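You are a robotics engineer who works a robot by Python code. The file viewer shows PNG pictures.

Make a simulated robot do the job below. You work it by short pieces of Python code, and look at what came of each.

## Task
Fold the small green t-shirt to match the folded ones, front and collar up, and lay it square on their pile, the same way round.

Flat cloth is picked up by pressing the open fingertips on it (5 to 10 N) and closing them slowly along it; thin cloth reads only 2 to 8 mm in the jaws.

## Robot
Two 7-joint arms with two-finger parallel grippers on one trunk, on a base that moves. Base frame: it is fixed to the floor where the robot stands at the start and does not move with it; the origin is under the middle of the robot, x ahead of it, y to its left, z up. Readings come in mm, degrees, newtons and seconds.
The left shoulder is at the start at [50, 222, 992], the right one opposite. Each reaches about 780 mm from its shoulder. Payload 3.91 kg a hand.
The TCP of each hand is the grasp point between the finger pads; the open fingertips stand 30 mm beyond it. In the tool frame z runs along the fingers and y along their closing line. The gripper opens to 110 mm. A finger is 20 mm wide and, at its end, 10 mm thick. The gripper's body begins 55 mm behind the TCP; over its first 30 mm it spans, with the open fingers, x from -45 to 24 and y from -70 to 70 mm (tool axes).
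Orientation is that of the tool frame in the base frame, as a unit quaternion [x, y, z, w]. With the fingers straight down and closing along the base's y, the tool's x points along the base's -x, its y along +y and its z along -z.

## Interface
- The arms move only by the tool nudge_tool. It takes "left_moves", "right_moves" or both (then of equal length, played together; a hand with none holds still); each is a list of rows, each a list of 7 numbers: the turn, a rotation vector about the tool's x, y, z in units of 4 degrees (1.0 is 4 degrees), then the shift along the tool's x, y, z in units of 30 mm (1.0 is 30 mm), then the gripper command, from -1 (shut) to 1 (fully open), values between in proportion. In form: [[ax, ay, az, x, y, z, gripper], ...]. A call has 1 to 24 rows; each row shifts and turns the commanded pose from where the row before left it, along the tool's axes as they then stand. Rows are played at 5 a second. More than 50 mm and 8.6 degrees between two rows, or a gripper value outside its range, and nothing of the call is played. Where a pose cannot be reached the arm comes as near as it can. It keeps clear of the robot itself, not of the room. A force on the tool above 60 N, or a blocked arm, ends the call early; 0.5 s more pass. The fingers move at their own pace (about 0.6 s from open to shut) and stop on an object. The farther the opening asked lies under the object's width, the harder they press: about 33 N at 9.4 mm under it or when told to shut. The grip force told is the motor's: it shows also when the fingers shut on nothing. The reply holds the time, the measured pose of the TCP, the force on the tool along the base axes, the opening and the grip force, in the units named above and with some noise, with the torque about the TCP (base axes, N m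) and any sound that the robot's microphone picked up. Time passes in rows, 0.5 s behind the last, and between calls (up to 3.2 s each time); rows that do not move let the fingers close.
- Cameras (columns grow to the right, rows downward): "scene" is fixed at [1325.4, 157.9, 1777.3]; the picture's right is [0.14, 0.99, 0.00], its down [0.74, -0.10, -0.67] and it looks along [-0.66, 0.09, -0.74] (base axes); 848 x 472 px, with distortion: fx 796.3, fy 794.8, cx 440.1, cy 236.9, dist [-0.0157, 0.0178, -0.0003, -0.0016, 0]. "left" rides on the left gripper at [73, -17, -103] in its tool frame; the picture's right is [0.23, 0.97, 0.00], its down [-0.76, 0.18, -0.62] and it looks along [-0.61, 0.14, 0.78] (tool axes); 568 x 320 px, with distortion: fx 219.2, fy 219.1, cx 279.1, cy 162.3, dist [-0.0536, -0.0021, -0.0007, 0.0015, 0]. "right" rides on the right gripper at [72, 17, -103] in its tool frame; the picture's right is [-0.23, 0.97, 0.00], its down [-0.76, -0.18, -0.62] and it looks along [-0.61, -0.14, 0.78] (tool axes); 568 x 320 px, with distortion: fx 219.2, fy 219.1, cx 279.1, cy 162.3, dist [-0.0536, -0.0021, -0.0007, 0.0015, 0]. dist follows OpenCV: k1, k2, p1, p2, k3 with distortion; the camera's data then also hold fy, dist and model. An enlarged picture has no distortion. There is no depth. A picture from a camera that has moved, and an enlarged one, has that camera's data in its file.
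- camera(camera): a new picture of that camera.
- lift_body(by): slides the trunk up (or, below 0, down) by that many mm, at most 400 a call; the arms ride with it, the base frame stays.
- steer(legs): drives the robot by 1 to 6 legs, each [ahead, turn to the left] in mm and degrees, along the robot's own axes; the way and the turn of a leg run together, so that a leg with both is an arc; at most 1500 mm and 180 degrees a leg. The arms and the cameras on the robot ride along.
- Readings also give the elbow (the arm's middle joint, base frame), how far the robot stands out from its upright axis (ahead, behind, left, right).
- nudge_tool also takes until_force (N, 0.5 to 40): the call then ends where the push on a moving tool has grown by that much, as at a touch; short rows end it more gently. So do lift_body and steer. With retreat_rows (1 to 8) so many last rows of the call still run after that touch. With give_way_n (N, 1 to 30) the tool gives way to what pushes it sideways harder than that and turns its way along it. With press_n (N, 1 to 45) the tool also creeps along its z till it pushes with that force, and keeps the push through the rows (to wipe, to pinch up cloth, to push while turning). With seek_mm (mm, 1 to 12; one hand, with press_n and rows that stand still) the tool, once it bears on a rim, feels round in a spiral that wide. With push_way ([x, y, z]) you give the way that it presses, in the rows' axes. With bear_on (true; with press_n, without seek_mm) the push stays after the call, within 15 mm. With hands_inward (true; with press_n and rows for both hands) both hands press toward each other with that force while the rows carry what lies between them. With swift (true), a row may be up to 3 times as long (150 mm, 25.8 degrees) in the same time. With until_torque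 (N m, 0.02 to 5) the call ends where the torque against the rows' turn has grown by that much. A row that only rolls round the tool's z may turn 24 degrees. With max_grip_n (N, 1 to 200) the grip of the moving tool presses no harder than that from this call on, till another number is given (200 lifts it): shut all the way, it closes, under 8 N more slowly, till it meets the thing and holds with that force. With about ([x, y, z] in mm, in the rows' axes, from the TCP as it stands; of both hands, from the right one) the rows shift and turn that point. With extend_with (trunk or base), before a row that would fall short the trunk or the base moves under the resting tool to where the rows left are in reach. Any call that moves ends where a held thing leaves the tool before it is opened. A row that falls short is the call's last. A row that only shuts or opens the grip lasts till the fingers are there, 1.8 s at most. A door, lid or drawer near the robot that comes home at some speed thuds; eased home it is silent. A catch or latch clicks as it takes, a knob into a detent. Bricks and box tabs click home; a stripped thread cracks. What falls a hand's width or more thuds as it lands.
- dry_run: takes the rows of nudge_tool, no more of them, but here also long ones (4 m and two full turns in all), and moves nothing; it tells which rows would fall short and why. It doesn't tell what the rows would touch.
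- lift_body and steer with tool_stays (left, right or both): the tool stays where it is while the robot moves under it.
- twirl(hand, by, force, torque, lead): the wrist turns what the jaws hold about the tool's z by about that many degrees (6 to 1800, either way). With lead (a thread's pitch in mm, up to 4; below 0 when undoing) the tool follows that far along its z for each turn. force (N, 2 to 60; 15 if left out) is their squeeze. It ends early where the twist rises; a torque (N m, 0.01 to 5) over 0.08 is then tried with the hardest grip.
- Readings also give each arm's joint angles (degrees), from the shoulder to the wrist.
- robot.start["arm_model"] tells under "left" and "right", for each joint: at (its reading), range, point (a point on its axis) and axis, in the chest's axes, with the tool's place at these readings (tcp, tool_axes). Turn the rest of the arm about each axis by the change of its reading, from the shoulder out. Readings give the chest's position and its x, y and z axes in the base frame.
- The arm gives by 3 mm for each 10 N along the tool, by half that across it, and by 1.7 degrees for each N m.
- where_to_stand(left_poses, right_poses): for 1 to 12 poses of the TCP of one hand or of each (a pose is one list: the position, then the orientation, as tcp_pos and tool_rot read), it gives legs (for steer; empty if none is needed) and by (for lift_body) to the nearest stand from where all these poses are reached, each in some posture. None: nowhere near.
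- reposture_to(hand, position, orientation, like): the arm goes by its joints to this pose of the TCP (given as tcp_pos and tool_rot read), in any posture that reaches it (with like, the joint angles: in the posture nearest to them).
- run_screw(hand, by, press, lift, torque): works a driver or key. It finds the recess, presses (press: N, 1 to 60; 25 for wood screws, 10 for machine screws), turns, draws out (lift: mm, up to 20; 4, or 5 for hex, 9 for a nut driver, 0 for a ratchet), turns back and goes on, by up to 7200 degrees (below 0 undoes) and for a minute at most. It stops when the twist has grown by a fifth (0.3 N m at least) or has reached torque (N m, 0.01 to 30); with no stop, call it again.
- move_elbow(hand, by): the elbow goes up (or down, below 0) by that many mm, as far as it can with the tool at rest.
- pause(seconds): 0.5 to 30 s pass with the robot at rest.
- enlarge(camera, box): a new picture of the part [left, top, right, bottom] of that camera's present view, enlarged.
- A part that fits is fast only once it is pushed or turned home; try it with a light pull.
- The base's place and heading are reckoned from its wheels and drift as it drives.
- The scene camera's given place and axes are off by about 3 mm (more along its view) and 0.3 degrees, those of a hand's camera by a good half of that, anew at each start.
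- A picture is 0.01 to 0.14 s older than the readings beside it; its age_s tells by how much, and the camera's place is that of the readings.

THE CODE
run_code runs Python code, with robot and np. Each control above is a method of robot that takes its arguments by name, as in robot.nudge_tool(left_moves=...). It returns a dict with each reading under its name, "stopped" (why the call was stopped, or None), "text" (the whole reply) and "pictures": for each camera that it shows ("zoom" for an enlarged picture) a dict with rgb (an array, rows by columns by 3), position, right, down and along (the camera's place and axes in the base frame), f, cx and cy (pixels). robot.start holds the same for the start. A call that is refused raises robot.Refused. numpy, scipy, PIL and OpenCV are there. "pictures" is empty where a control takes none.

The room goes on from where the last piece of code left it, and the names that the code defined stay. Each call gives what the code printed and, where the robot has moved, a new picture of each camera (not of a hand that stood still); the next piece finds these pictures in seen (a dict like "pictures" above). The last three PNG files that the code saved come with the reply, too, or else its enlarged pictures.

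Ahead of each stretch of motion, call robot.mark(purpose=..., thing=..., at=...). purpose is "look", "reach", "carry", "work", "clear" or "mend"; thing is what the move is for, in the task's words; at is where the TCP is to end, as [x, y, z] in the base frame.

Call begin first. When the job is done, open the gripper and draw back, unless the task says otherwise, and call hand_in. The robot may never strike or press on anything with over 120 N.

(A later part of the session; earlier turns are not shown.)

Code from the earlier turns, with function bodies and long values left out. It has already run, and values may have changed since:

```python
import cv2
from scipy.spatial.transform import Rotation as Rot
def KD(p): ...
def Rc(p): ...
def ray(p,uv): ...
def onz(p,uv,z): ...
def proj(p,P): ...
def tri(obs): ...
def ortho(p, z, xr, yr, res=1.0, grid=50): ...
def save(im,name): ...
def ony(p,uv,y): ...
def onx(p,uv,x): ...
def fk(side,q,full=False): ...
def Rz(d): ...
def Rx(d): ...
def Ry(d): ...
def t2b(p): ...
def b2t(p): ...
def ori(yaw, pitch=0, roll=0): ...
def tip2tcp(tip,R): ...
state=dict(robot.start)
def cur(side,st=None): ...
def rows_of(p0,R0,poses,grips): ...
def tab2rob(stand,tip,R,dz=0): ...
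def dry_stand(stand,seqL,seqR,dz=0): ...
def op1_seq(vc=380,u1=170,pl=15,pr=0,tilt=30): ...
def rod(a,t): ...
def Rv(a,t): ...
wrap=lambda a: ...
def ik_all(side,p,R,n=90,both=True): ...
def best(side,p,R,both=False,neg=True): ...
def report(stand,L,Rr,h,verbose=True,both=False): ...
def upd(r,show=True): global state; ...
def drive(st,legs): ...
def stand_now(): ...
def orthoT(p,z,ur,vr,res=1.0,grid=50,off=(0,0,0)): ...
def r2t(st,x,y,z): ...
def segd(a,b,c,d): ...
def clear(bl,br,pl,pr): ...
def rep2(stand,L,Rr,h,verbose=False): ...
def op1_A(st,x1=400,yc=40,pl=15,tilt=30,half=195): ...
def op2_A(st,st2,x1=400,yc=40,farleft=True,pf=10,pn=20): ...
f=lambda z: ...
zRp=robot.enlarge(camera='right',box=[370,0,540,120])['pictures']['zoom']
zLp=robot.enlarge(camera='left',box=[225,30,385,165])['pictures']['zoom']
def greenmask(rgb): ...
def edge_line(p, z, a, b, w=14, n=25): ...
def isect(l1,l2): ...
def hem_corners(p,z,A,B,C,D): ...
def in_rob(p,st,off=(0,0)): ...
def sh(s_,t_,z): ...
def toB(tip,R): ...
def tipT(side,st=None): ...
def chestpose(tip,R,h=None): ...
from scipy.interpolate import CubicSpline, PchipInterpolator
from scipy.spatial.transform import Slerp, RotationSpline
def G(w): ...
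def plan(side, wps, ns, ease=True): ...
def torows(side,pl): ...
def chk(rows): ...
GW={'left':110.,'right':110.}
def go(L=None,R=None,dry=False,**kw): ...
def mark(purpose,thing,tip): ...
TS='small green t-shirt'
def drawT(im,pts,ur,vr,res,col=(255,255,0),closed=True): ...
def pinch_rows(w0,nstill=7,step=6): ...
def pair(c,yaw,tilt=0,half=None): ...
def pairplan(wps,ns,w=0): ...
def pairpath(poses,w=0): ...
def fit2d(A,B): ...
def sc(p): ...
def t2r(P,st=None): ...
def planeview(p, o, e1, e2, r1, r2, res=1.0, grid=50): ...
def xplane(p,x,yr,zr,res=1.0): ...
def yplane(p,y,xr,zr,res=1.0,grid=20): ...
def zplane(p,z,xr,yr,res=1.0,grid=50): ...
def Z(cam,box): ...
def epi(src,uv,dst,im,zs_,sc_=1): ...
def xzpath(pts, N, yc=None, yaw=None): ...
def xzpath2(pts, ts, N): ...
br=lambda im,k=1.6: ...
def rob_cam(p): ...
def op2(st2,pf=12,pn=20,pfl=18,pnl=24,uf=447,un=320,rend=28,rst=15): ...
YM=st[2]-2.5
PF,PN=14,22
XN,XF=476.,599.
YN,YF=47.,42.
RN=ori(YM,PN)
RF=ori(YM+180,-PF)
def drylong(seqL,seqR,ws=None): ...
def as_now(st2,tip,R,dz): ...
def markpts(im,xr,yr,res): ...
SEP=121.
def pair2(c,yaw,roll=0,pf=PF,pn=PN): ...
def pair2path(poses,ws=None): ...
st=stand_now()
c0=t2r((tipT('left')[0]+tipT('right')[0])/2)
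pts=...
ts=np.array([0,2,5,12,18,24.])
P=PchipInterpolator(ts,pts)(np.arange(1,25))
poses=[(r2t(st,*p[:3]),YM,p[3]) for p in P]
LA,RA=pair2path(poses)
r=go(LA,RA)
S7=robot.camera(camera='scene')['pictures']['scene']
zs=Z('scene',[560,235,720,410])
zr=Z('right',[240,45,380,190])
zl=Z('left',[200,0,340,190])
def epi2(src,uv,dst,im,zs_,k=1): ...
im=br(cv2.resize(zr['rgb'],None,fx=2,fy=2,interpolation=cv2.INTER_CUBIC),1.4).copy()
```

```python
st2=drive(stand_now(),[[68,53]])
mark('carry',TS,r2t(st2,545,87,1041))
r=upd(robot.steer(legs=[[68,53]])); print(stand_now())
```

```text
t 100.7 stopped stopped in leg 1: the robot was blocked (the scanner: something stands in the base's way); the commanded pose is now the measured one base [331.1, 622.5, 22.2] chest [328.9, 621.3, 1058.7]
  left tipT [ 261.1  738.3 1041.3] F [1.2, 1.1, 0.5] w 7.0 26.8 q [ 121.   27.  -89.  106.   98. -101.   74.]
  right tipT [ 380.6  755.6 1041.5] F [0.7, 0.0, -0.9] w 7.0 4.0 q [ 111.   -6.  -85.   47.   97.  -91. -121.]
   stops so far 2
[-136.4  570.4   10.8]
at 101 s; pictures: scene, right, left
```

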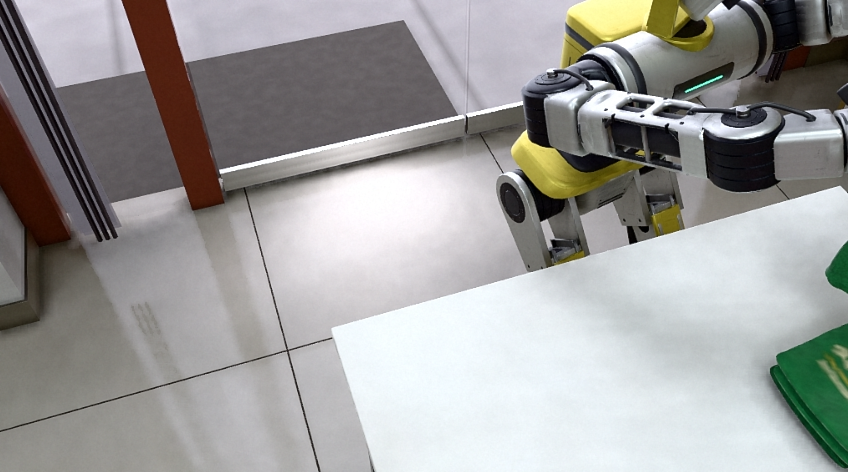

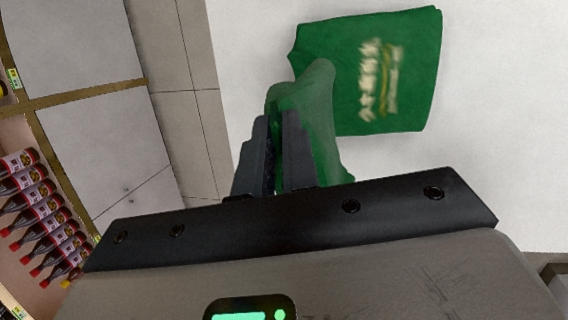

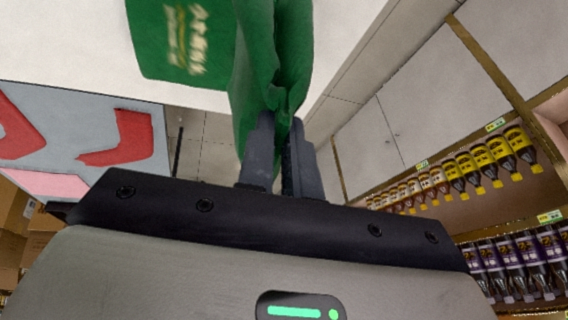

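```python
R8,L8,S8=seen['right'],seen['left'],seen['scene']
zr=Z('right',[270,0,460,150]); zl=Z('left',[110,0,260,105])
ims=[np.hstack([orthoT(zr,z_,(260,500),(540,820),0.55,20),orthoT(zl,z_,(260,500),(540,820),0.55,20)]) for z_ in (808,816)]
save(np.vstack(ims),'o1.png')
save(np.hstack([orthoT(zLp,812,(260,500),(540,820),0.55,20),orthoT(zRp,812,(260,500),(540,820),0.55,20)]),'o2.png')
```

```text
at 101 s; pictures: o1.png, o2.png
```

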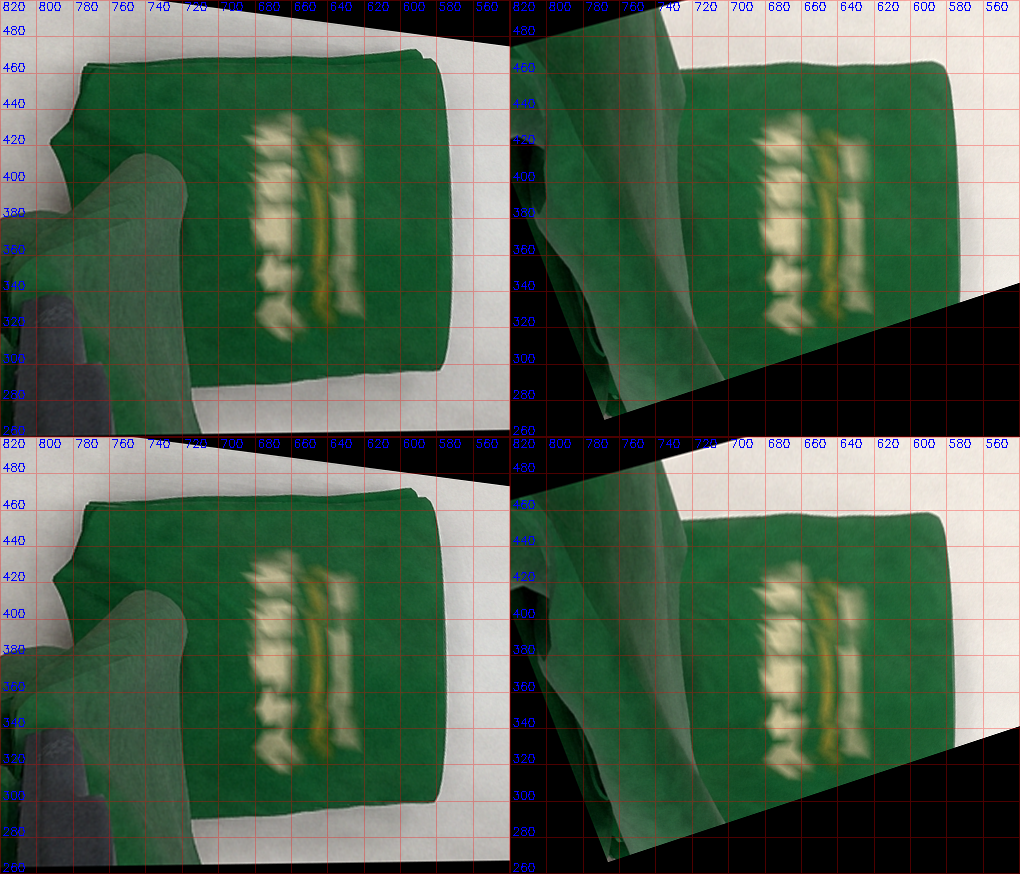

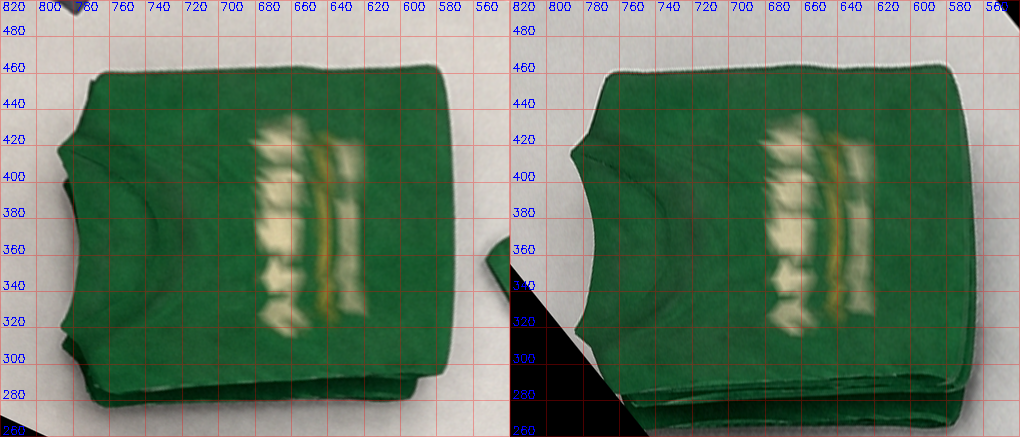

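```python
c0=(tipT('left')[0]+tipT('right')[0])/2; d=tipT('right')[0]-tipT('left')[0]; y0=np.degrees(np.arctan2(d[1],d[0])); print(c0,y0,np.linalg.norm(d))
def path2(pts,ts,N):
    P=PchipInterpolator(ts,np.array(pts,float))(np.arange(1,N+1))
    return [(p[:3],p[3],p[4],p[5],p[6]) for p in P]
#        u,  v,  z,  yaw, roll, pf, pn
pts=[(*c0,y0,10,PF,PN),(352,805,1036,5,21,17,24),(376,836,1005,2,27,19,25),(381,838,968,1.5,27,19,25),(383,780,950,1.5,21,17,24),(385,725,913,1.5,17,15,23)]
poses=path2(pts,[0,5,10,14,19,24],24)
LA,RA=pair2path(poses)
go(LA,RA,dry=True)
end=[pair2((387,660,865),1.5,18),pair2((389.6,600,824),1.5,24),pair2((389.6,570,850),1.5,24),pair2((380,570,930),1.5,12)]
drylong([x[:2] for x in LA[2::3]]+[e[0] for e in end],[x[:2] for x in RA[2::3]]+[e[1] for e in end],[0]*10+[45,45])
```

```text
[ 320.9  746.9 1041.4] 8.234057645198856 120.73863199454937
{'left_moves': (24, np.float64(14.9), np.float64(2.8)), 'right_moves': (24, np.float64(14.9), np.float64(2.9))}
DRY: every row is in reach
every row is in reach
at 101 s; pictures: scene
```

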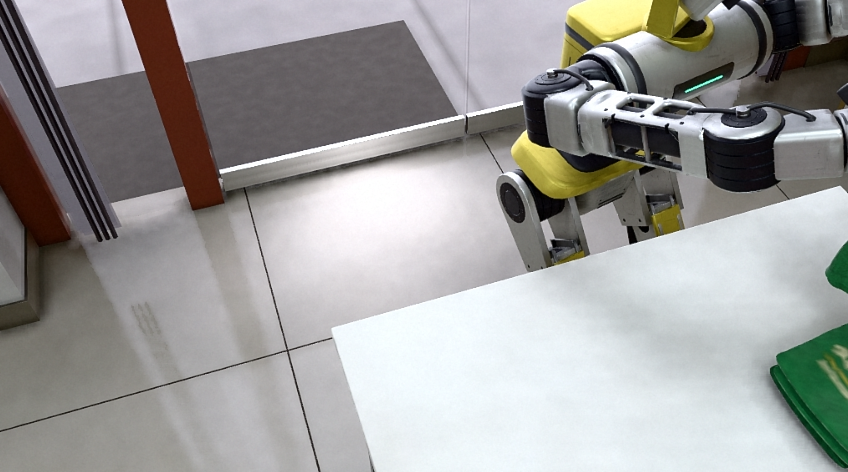

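```python
mark('carry',TS,pair2((389.6,600,824),1.5,24)[1][0])
r=go(LA[:14],RA[:14])
zr=Z('right',[230,20,500,200]); zl=Z('left',[130,0,370,190])
```

```text
{'left_moves': (14, np.float64(14.9), np.float64(2.8)), 'right_moves': (14, np.float64(13.7), np.float64(2.9))}
t 103.9 stopped None base [331.1, 622.5, 22.2] chest [328.9, 621.3, 1058.7]
  left tipT [320.4 836.1 967.5] F [0.7, 2.0, 1.4] w 7.0 26.4 q [ 118.   32. -106.  108.   77.  -93.   57.]
  right tipT [441.4 839.1 967.6] F [-0.7, 2.2, 1.3] w 7.0 4.3 q [  99.  -16.  -84.   31.   89.  -67. -118.]
   left joints allow a turn about the tool's z of [170.0, -120.0]
   right joints allow a turn about the tool's z of [290.0, -50.0]
   stops so far 2
at 104 s; pictures: scene, right, left, 123_zoom.png, 124_zoom.png
```

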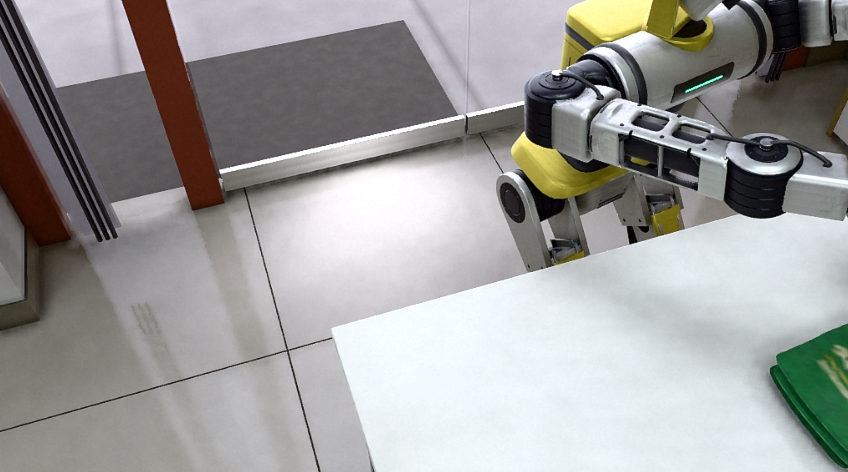

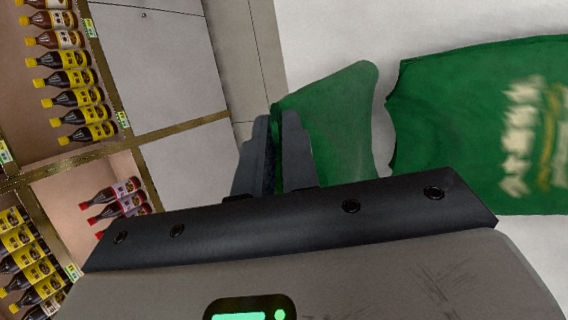

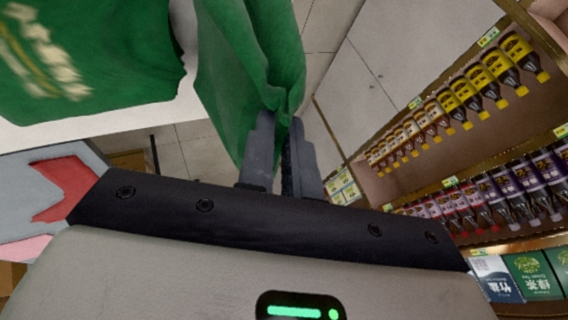

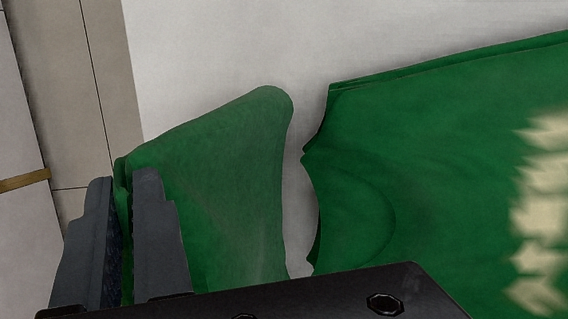

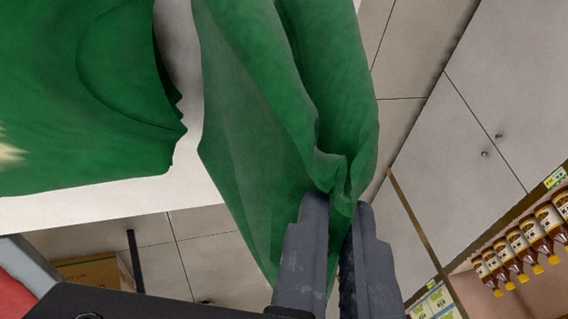

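```python
pts=[(381,838,968,1.5,27,19,25),(383,780,951,1.5,21,17,24),(385,722,913,1.5,17,15,23),(387,662,868,1.5,18,PF,PN),(388.5,630,846,1.5,21,PF,PN)]
poses=path2(pts,[0,6,12,18,22],22)
r=go(*pair2path(poses))
zr=Z('right',[130,20,400,200]); zl=Z('left',[200,0,470,190]); zs=Z('scene',[730,270,848,472])
```

```text
{'left_moves': (22, np.float64(13.1), np.float64(1.1)), 'right_moves': (22, np.float64(13.2), np.float64(1.3))}
t 109.4 stopped None base [331.1, 622.5, 22.2] chest [328.9, 621.5, 1059.2]
  left tipT [328.1 629.  845.7] F [0.6, 0.9, 2.1] w 7.0 26.7 q [ 101.   -3. -106.   87.   76.  -90.   77.]
  right tipT [448.8 631.8 846.9] F [0.6, 1.3, 0.4] w 7.0 4.0 q [  90.   24.  -92.   76.   88.  -64. -117.]
   left joints allow a turn about the tool's z of [250.0, -110.0]
   right joints allow a turn about the tool's z of [290.0, -50.0]
   stops so far 2
at 109 s; pictures: scene, right, left, 128_zoom.png, 129_zoom.png, 130_zoom.png
```

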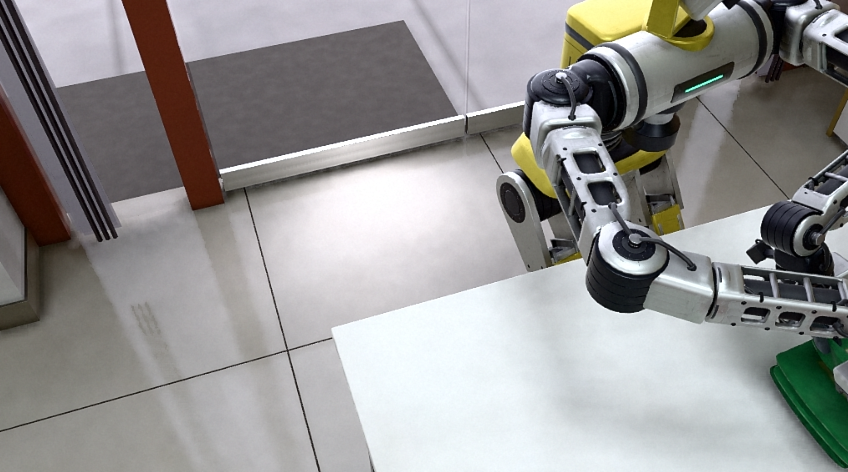

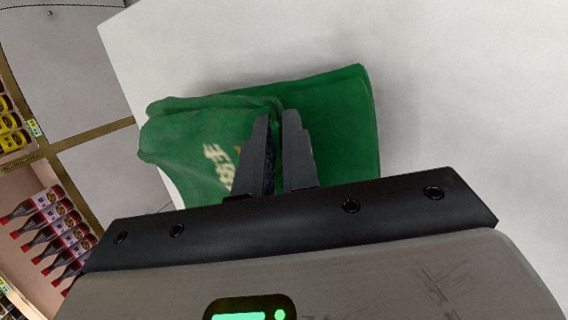

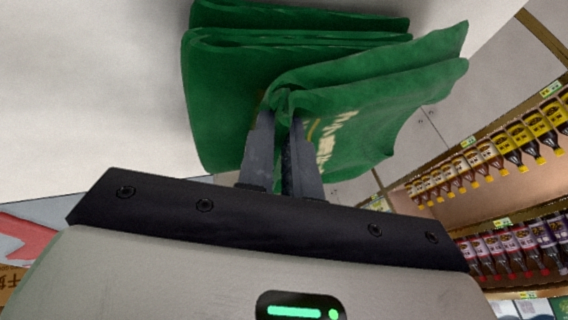

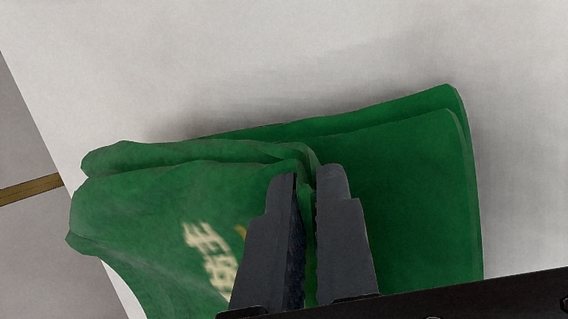

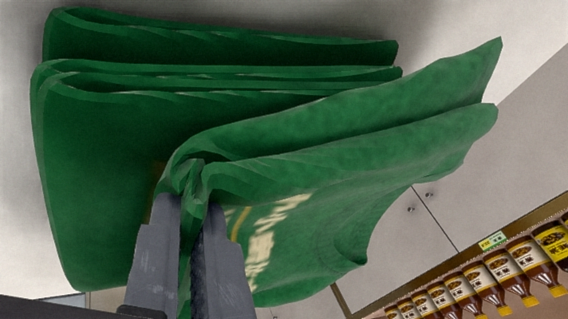

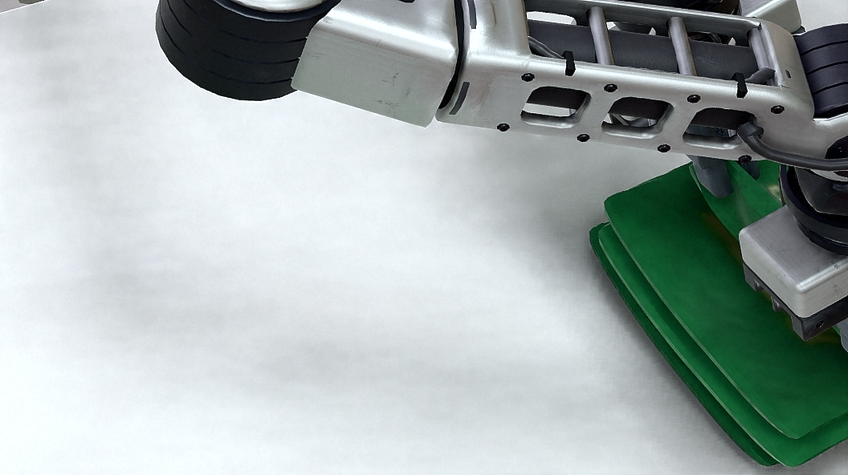

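```python
def pileline(im,ur,vr,res):
    drawT(im,[(296,578),(381,572),(466,581),(463,773),(422,791),(372,779),(324,789),(286,768)],ur,vr,res); return im
ur,vr,res=(240,510),(540,860),0.6
ims=[np.hstack([pileline(br(orthoT(p,z_,ur,vr,res,20),1.3).copy(),ur,vr,res) for p in (zr,zl)]) for z_ in (812,828)]
save(np.vstack(ims),'o1.png')
save(br(np.vstack([planeview(zl,(288,0,0),(0,1,0),(0,0,1),(560,860),(740,880),0.35,20),planeview(zr,(465,0,0),(0,1,0),(0,0,1),(560,860),(740,880),0.35,20)]),1.4),'o2.png')
```

```text
at 109 s; pictures: o1.png, o2.png
```

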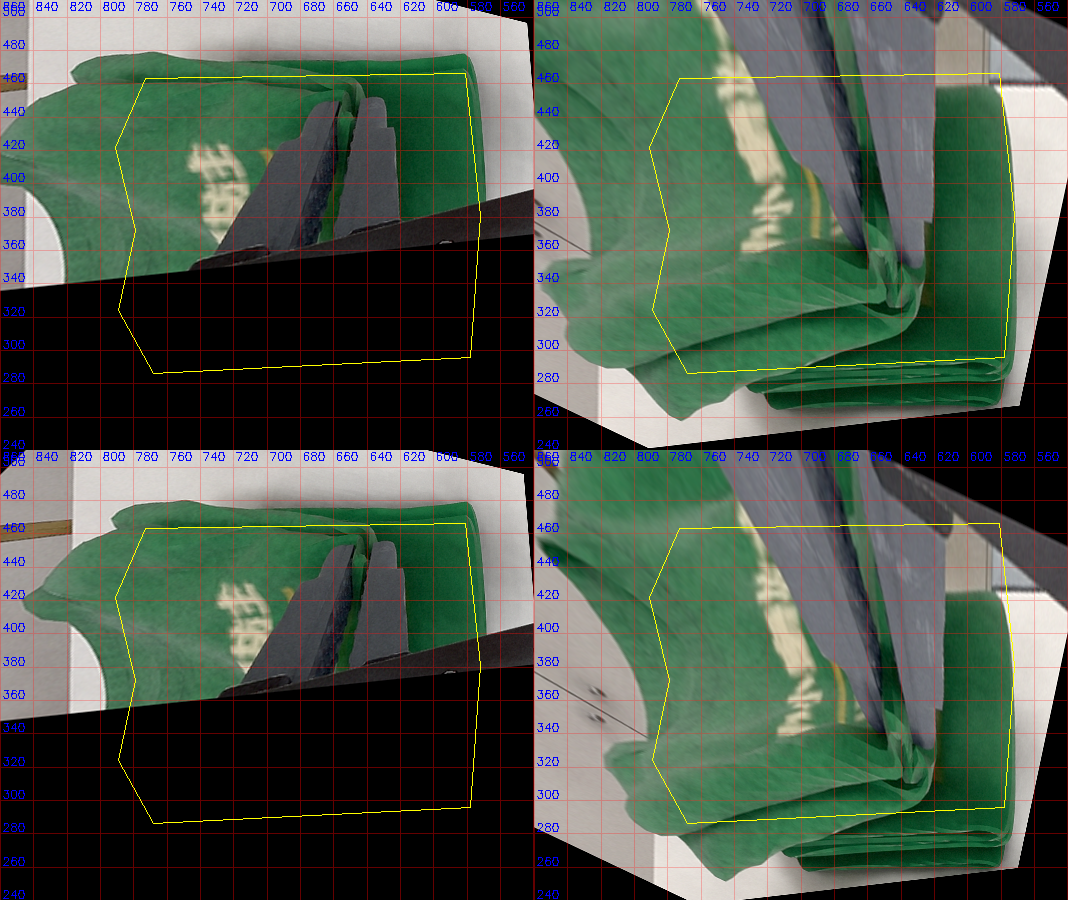

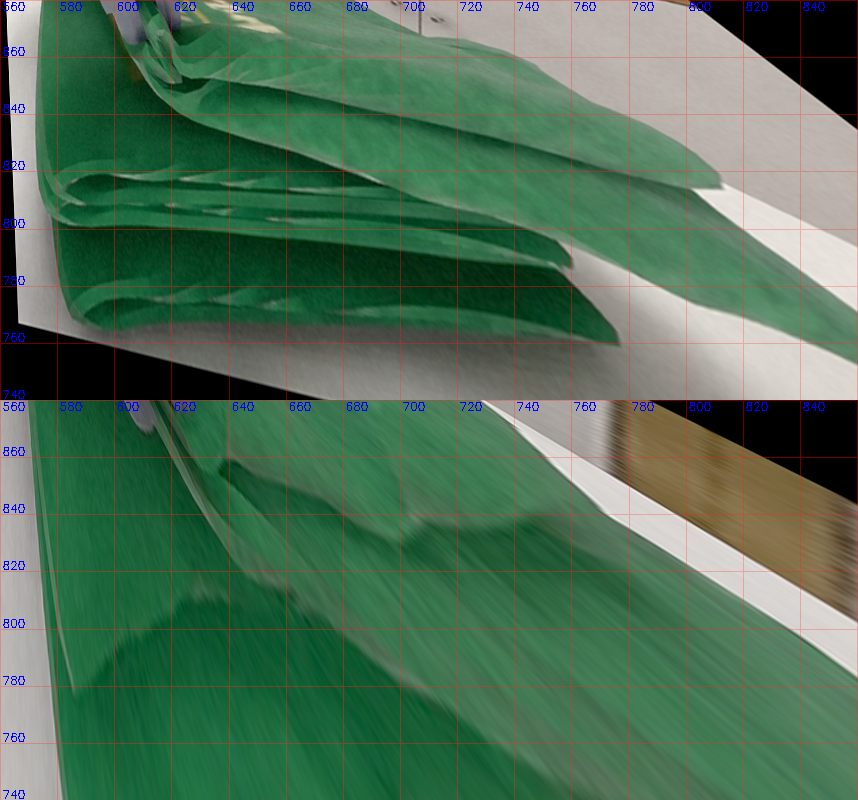

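```python
pts=[(388.5,630,846,1.5,21,PF,PN),(389.3,611,834,1.5,24,PF,PN),(389.6,597,828,1.5,27,PF,PN)]
poses=path2(pts,[0,3.5,7],7)
r=go(*pair2path(poses))
if r is not None:
    zr=Z('right',[110,20,400,200]); zl=Z('left',[200,0,470,190])
    ims=[np.hstack([pileline(br(orthoT(p,z_,ur,vr,res,20),1.3).copy(),ur,vr,res) for p in (zr,zl)]) for z_ in (818,)]
    save(np.vstack(ims),'o1.png'); save(br(np.vstack([zr['rgb'],zl['rgb']]),1.4),'o2.png')
```

```text
{'left_moves': (7, np.float64(7.9), np.float64(0.9)), 'right_moves': (7, np.float64(8.6), np.float64(1.4))}
t 111.3 stopped None base [331.1, 622.5, 22.2] chest [328.8, 621.4, 1059.6]
  left tipT [328.7 595.5 828.3] F [0.4, 2.3, 2.2] w 7.0 26.7 q [  99.  -14. -109.   76.   77.  -93.   76.]
  right tipT [450.4 598.8 827.6] F [1.4, 1.7, -0.1] w 7.0 4.3 q [  85.   34.  -90.   82.   88.  -56. -120.]
   left joints allow a turn about the tool's z of [180.0, -100.0]
   right joints allow a turn about the tool's z of [290.0, -50.0]
   stops so far 2
at 111 s; pictures: scene, right, left, o1.png, o2.png
```

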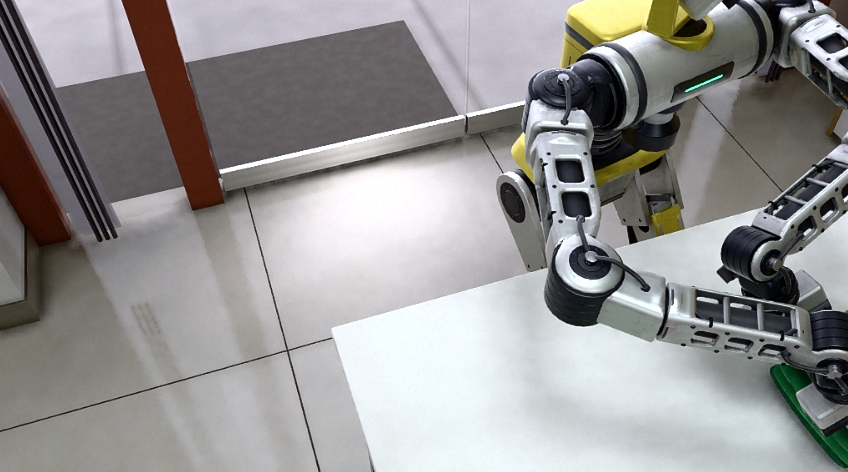

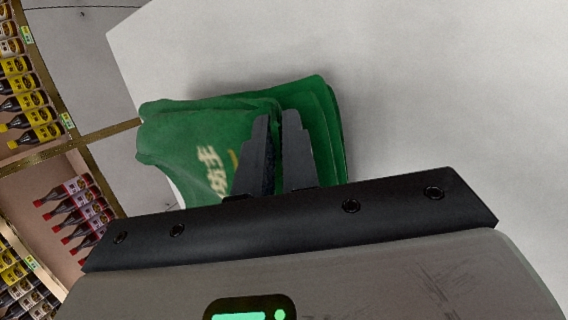

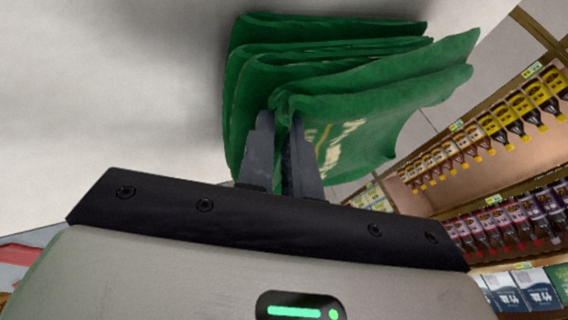

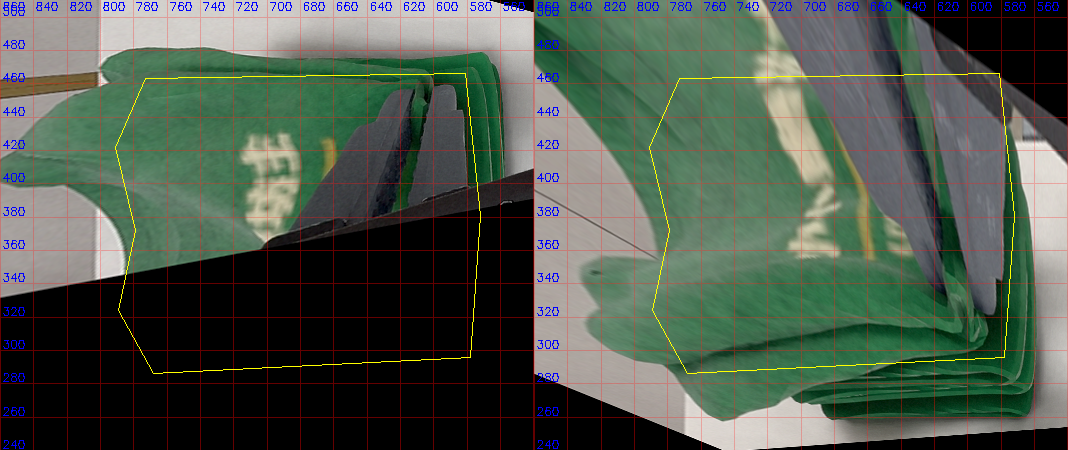

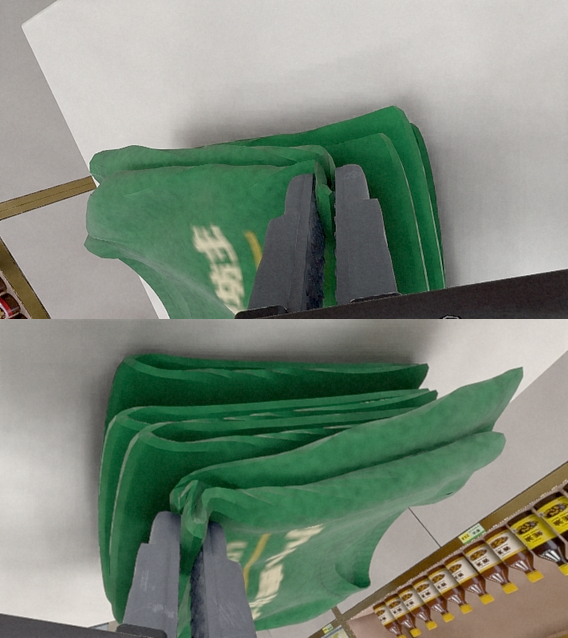

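```python
pts=[(389.6,597,828,1.5,27,PF,PN),(389.6,596,831,1.5,27,PF,PN),(389.6,591,838,1.5,27,PF,PN),(389.6,572,852,1.5,25,PF,PN),(387,570,895,1.5,17,PF,PN)]
poses=path2(pts,[0,2,4,8,11],11); ws=list(np.interp(np.arange(1,12),[0,2,4,8,11],[0,22,42,56,70]))
LA,RA=pair2path(poses,ws)
def extend(pl,tip,R,w,n):
    p0,R0_,w0=pl[-1]; v0=pl[-1][0]-pl[-2][0]; out=[]; sl=Slerp([0,1],Rot.from_matrix([R0_,R]))
    for i in range(1,n+1):
        x=i/n; h00=2*x**3-3*x*x+1; h10=x**3-2*x*x+x; h01=1-h00
        out.append((h00*p0+h10*v0*n+h01*np.array(tip,float),sl(0.5*x+0.5*h01).as_matrix(),w0+(w-w0)*x))
    return pl+out
LA=extend(LA,(295,685,1000),ori(0,5),110,12); RA=extend(RA,(445,560,1000),Rx(10)@ori(180,-12),110,12)
mark('clear',TS,RA[-1][0])
r=go(LA,RA)
```

```text
{'left_moves': (23, np.float64(18.9), np.float64(3.5)), 'right_moves': (23, np.float64(19.0), np.float64(3.5))}
t 116.3 stopped None base [331.1, 622.5, 22.2] chest [328.7, 621.4, 1058.2]
  left tipT [295.3 686.2 999.6] F [-0.4, -1.0, 1.2] w 110.0 0.0 q [ 108.   18.  -83.   87.  102. -101.   60.]
  right tipT [444.8 559.9 999.9] F [0.8, 0.2, -0.3] w 110.0 0.0 q [ 108.   26.  -89.   71.   97.  -88. -122.]
   left joints allow a turn about the tool's z of [230.0, -140.0]
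   right joints allow a turn about the tool's z of [300.0, -50.0]
   stops so far 2
at 116 s; pictures: scene, right, left
```

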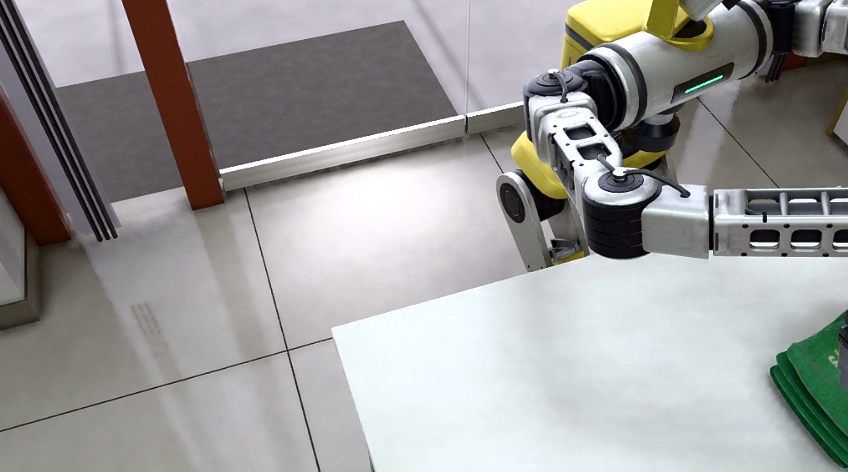

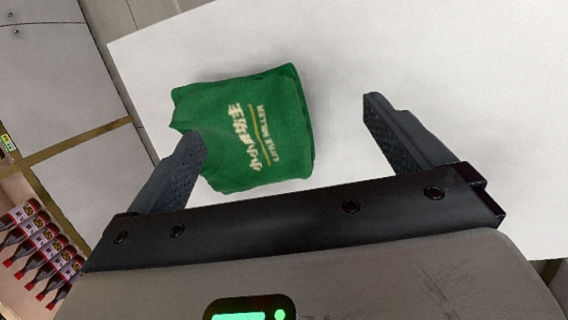

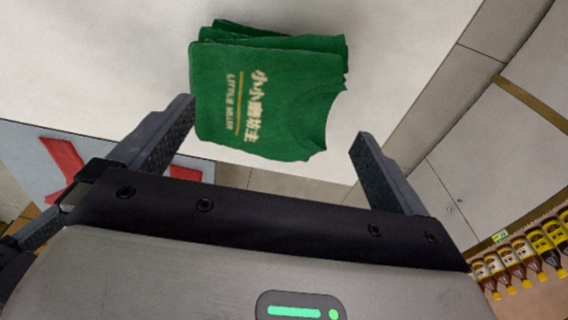

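```python
R9,L9,S9=seen['right'],seen['left'],seen['scene']
zr=Z('right',[150,50,330,205]); zl=Z('left',[170,10,370,175]); zs=Z('scene',[750,305,848,472])
ims=[np.hstack([pileline(br(orthoT(p,z_,ur,vr,res,20),1.3).copy(),ur,vr,res) for p in (zr,zl)]) for z_ in (820,836)]
save(np.vstack(ims),'o1.png'); save(br(cv2.resize(np.vstack([zr['rgb'],zl['rgb']]),None,fx=1.5,fy=1.5,interpolation=cv2.INTER_CUBIC),1.3),'o2.png'); save(zs['rgb'],'o3.png')
```

```text
at 116 s; pictures: o1.png, o2.png, o3.png
```

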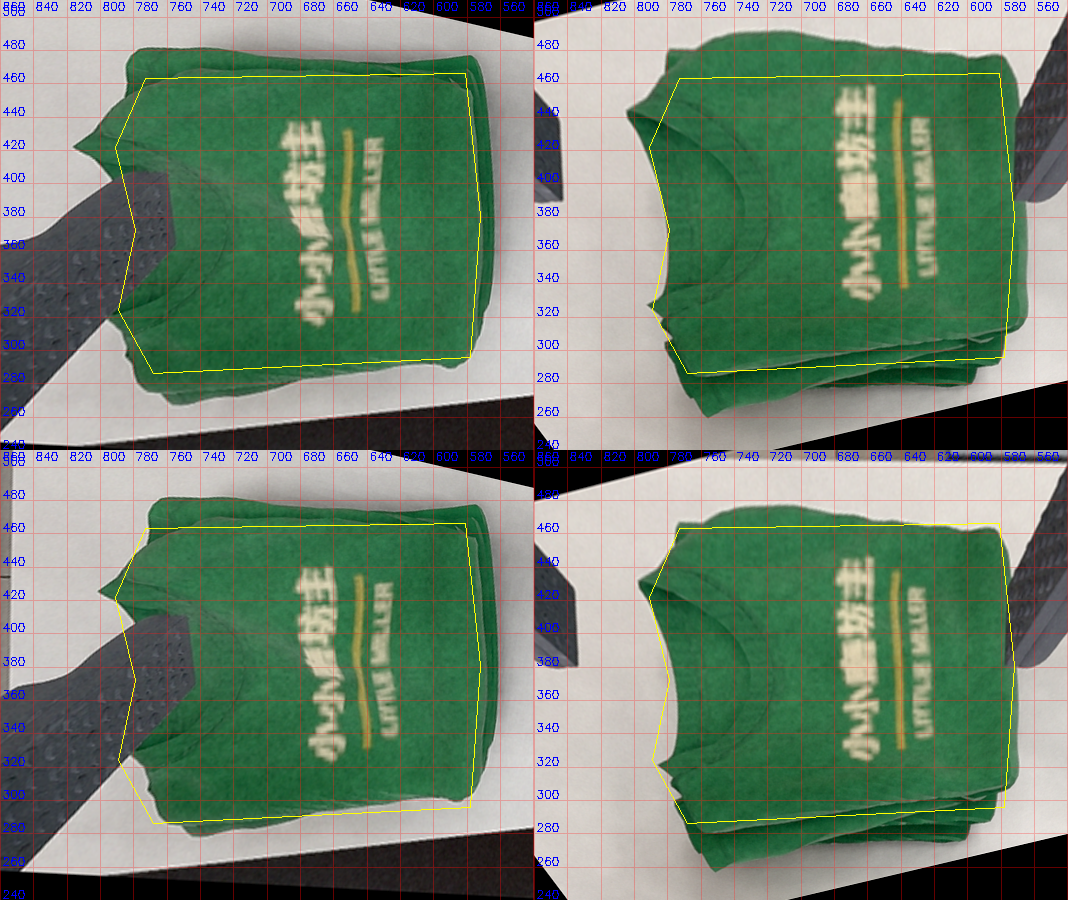

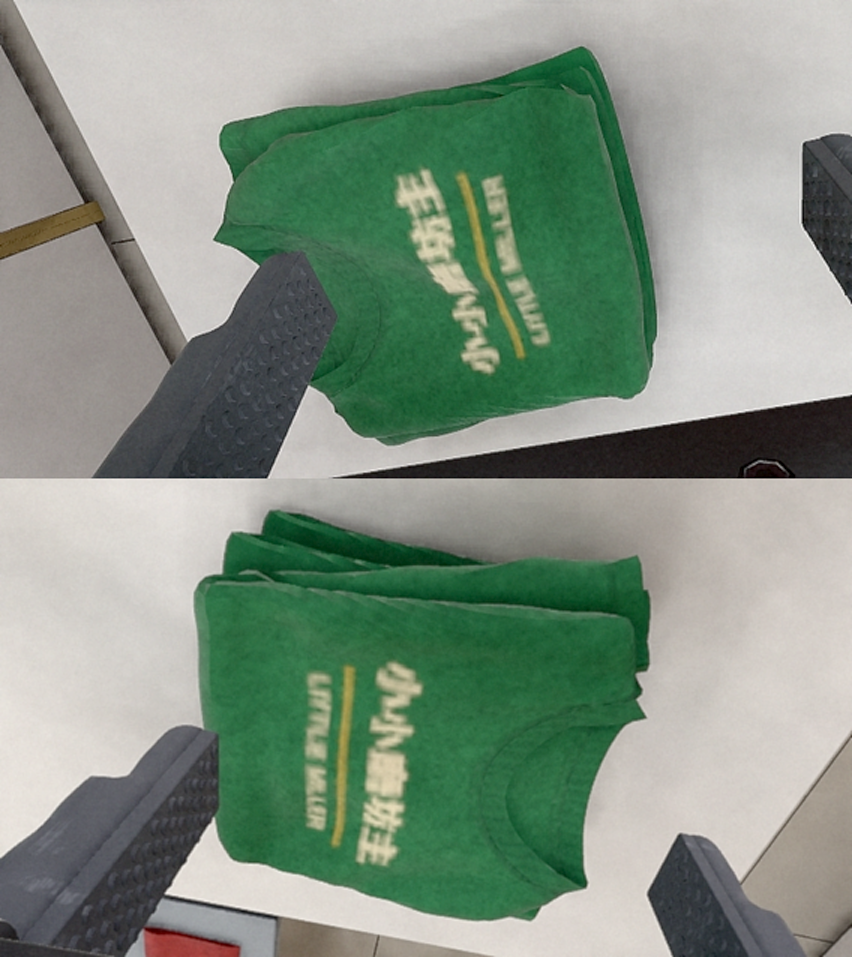

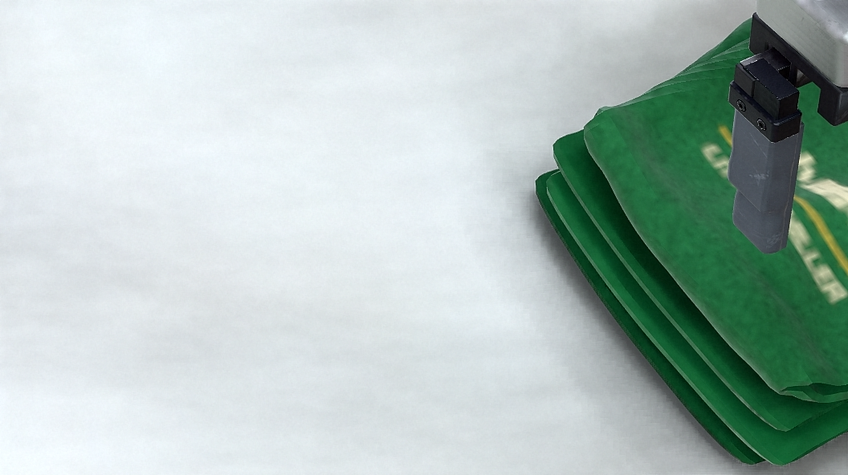

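```python
zl2=Z('left',[270,20,365,100]); zr2=Z('right',[185,160,260,200]); zr3=Z('right',[160,70,240,135])
save(br(cv2.resize(zl2['rgb'],None,fx=1.6,fy=1.6,interpolation=cv2.INTER_CUBIC),1.5),'o1.png'); save(br(np.vstack([zr2['rgb'],zr3['rgb']]),1.5),'o2.png')
k=1/1.5
def T3(a,b_):
    X,e_=tri([(zr,np.array(a)*k),(zl,(np.array(b_)-[0,478.5])*k)]); return b2t(X),e_
for nm,a,b_ in [('near hem corner',(385,445),(638,556)),('far hem corner',(221,130),(531,920)),('far collar tip',(214,240),(586,886)),('near shoulder',(355,432),(630,617)),('yellow near',(522,357),(349,667)),('yellow far',(461,175),(336,846)),('fold near',(640,392),(203,583)),('fold far',(590,97),(230,858))]:
    print(nm,T3(a,b_))
```

```text
near hem corner (array([262. , 760.9, 812.9]), [2.3, 2.3])
far hem corner (array([479. , 778.7, 821.2]), [0.4, 0.4])
far collar tip (array([426.1, 795.2, 841.9]), [0.1, 0.1])
near shoulder (array([284. , 765.1, 828.5]), [4.1, 4.1])
yellow near (array([331.2, 639.7, 835.9]), [0.2, 0.2])
yellow far (array([434.8, 643.8, 839.2]), [0.5, 0.5])
fold near (array([307.5, 576.7, 844.1]), [0.0, 0.0])
fold far (array([458.6, 578.9, 837.4]), [4.5, 4.5])
at 116 s; pictures: o1.png, o2.png
```

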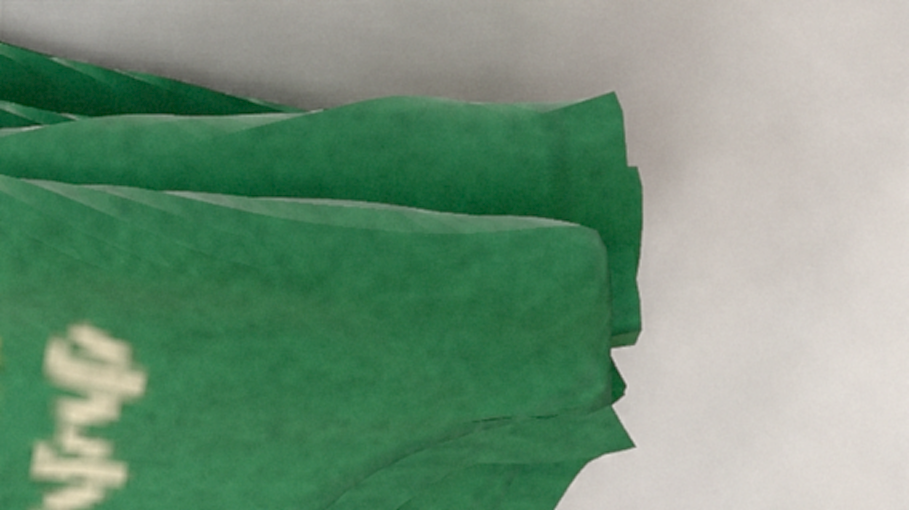

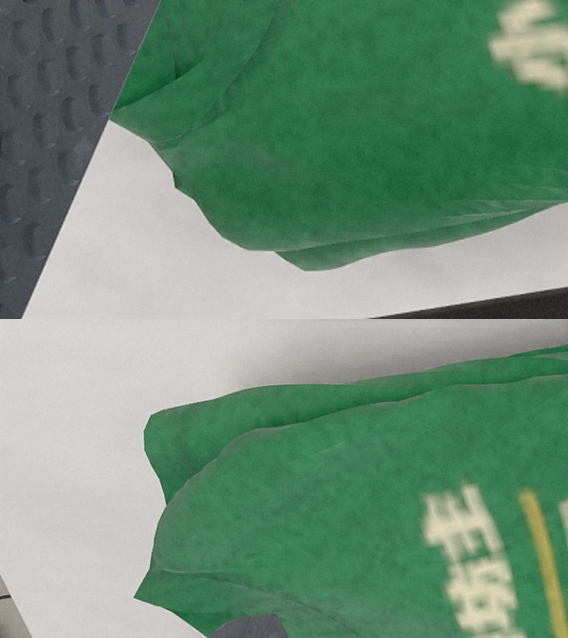

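```python
RP=ori(3,8); VC=733
def tipF(uface,z): return (uface-10,VC,z)
mark('work',TS,tipF(295,817))
r=go(L=plan('left',[((245,728,865),RP,40),(tipF(250,802),RP,30)],[8,6]))
if r is not None:
    za=Z('left',[150,20,420,172])
    r=go(L=plan('left',[(tipF(277,805),RP,30),(tipF(283,814),RP,30),(tipF(296,817),RP,30)],[6,3,4]),until_force=6)
    zb=Z('left',[150,20,420,172]); zc=Z('right',[150,50,330,205])
```

```text
{'left_moves': (14, np.float64(23.4), np.float64(0.5))}
t 119.4 stopped None base [331.1, 622.5, 22.2] chest [328.8, 621.3, 1058.7]
  left tipT [239.7 732.7 802.2] F [-0.2, 0.7, 0.9] w 29.9 0.1 q [ 89.  34. -97. 115.  79. -81.  74.]
  right tipT [445.1 559.9 999.9] F [1.6, -0.8, 1.2] w 110.0 0.2 q [ 107.   26.  -89.   71.   97.  -88. -122.]
   left joints allow a turn about the tool's z of [240.0, -100.0]
   stops so far 2
{'left_moves': (13, np.float64(6.0), np.float64(0.1))}
t 122.7 stopped None base [331.1, 622.5, 22.2] chest [328.8, 621.3, 1058.7]
  left tipT [286.3 732.8 817.6] F [-0.3, 1.6, -1.0] w 29.9 0.0 q [ 90.  30. -95. 103.  82. -82.  66.]
  right tipT [445.1 559.8 999.9] F [1.7, -0.7, 1.1] w 110.0 0.0 q [ 107.   26.  -89.   71.   97.  -88. -122.]
   left joints allow a turn about the tool's z of [240.0, -120.0]
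   stops so far 2
at 123 s; pictures: scene, left, 148_zoom.png, 151_zoom.png, 152_zoom.png
```

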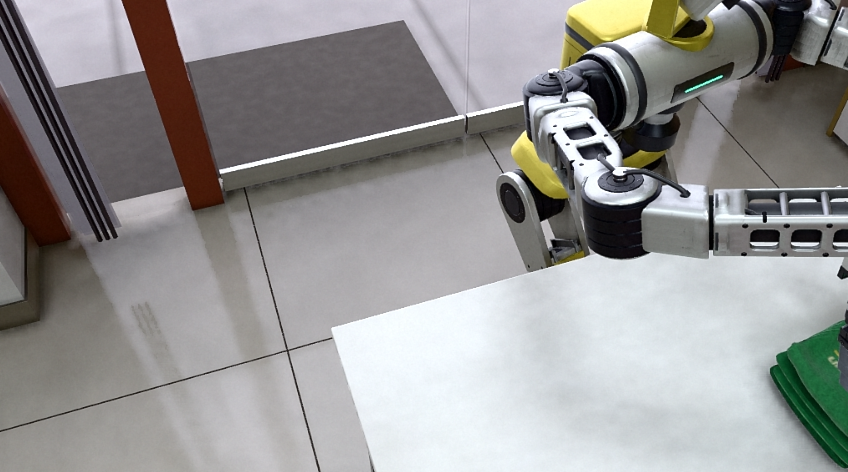

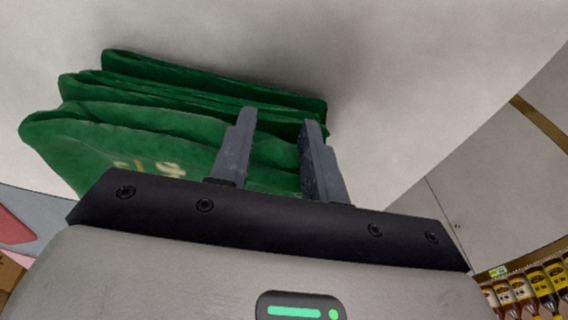

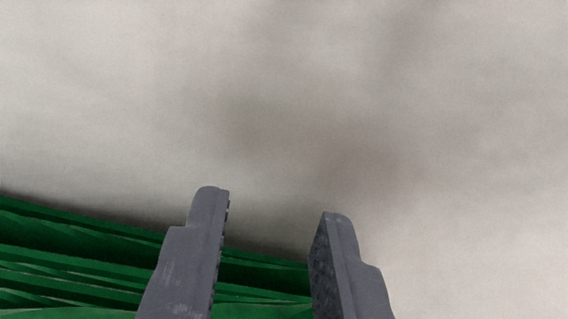

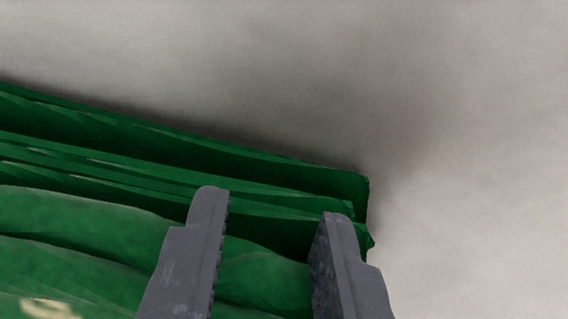

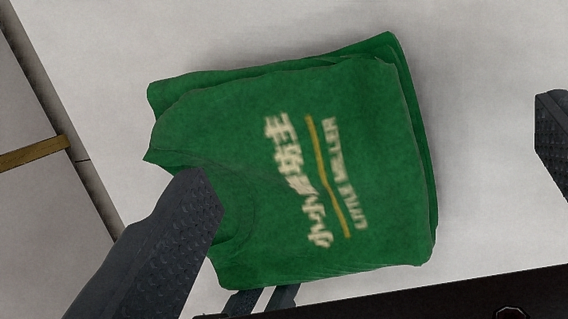

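```python
mark('clear',TS,(295,685,1000))
r=go(L=plan('left',[(tipF(272,818),RP,34),((250,728,870),RP,55),((295,685,1000),ori(0,5),110)],[4,4,9]))
zr_=Z('right',[150,50,330,205]); zl_=Z('left',[170,10,370,175])
ims=[np.hstack([pileline(br(orthoT(p,z_,ur,vr,res,20),1.3).copy(),ur,vr,res) for p in (zr_,zl_)]) for z_ in (820,836)]
save(np.vstack(ims),'o1.png'); save(br(cv2.resize(np.vstack([zr_['rgb'],zl_['rgb']]),None,fx=1.5,fy=1.5,interpolation=cv2.INTER_CUBIC),1.3),'o2.png')
```

```text
{'left_moves': (17, np.float64(19.6), np.float64(0.5))}
t 126.5 stopped None base [331.1, 622.5, 22.2] chest [328.9, 621.4, 1059.2]
  left tipT [294.3 685.  999.4] F [-1.2, 1.3, -0.1] w 110.0 0.1 q [ 107.   18.  -83.   88.  102. -101.   61.]
  right tipT [445.1 559.9 999.9] F [1.2, -0.3, -0.7] w 110.0 0.2 q [ 107.   26.  -89.   72.   97.  -88. -122.]
   left joints allow a turn about the tool's z of [230.0, -110.0]
   stops so far 2
at 126 s; pictures: scene, left, o1.png, o2.png
```

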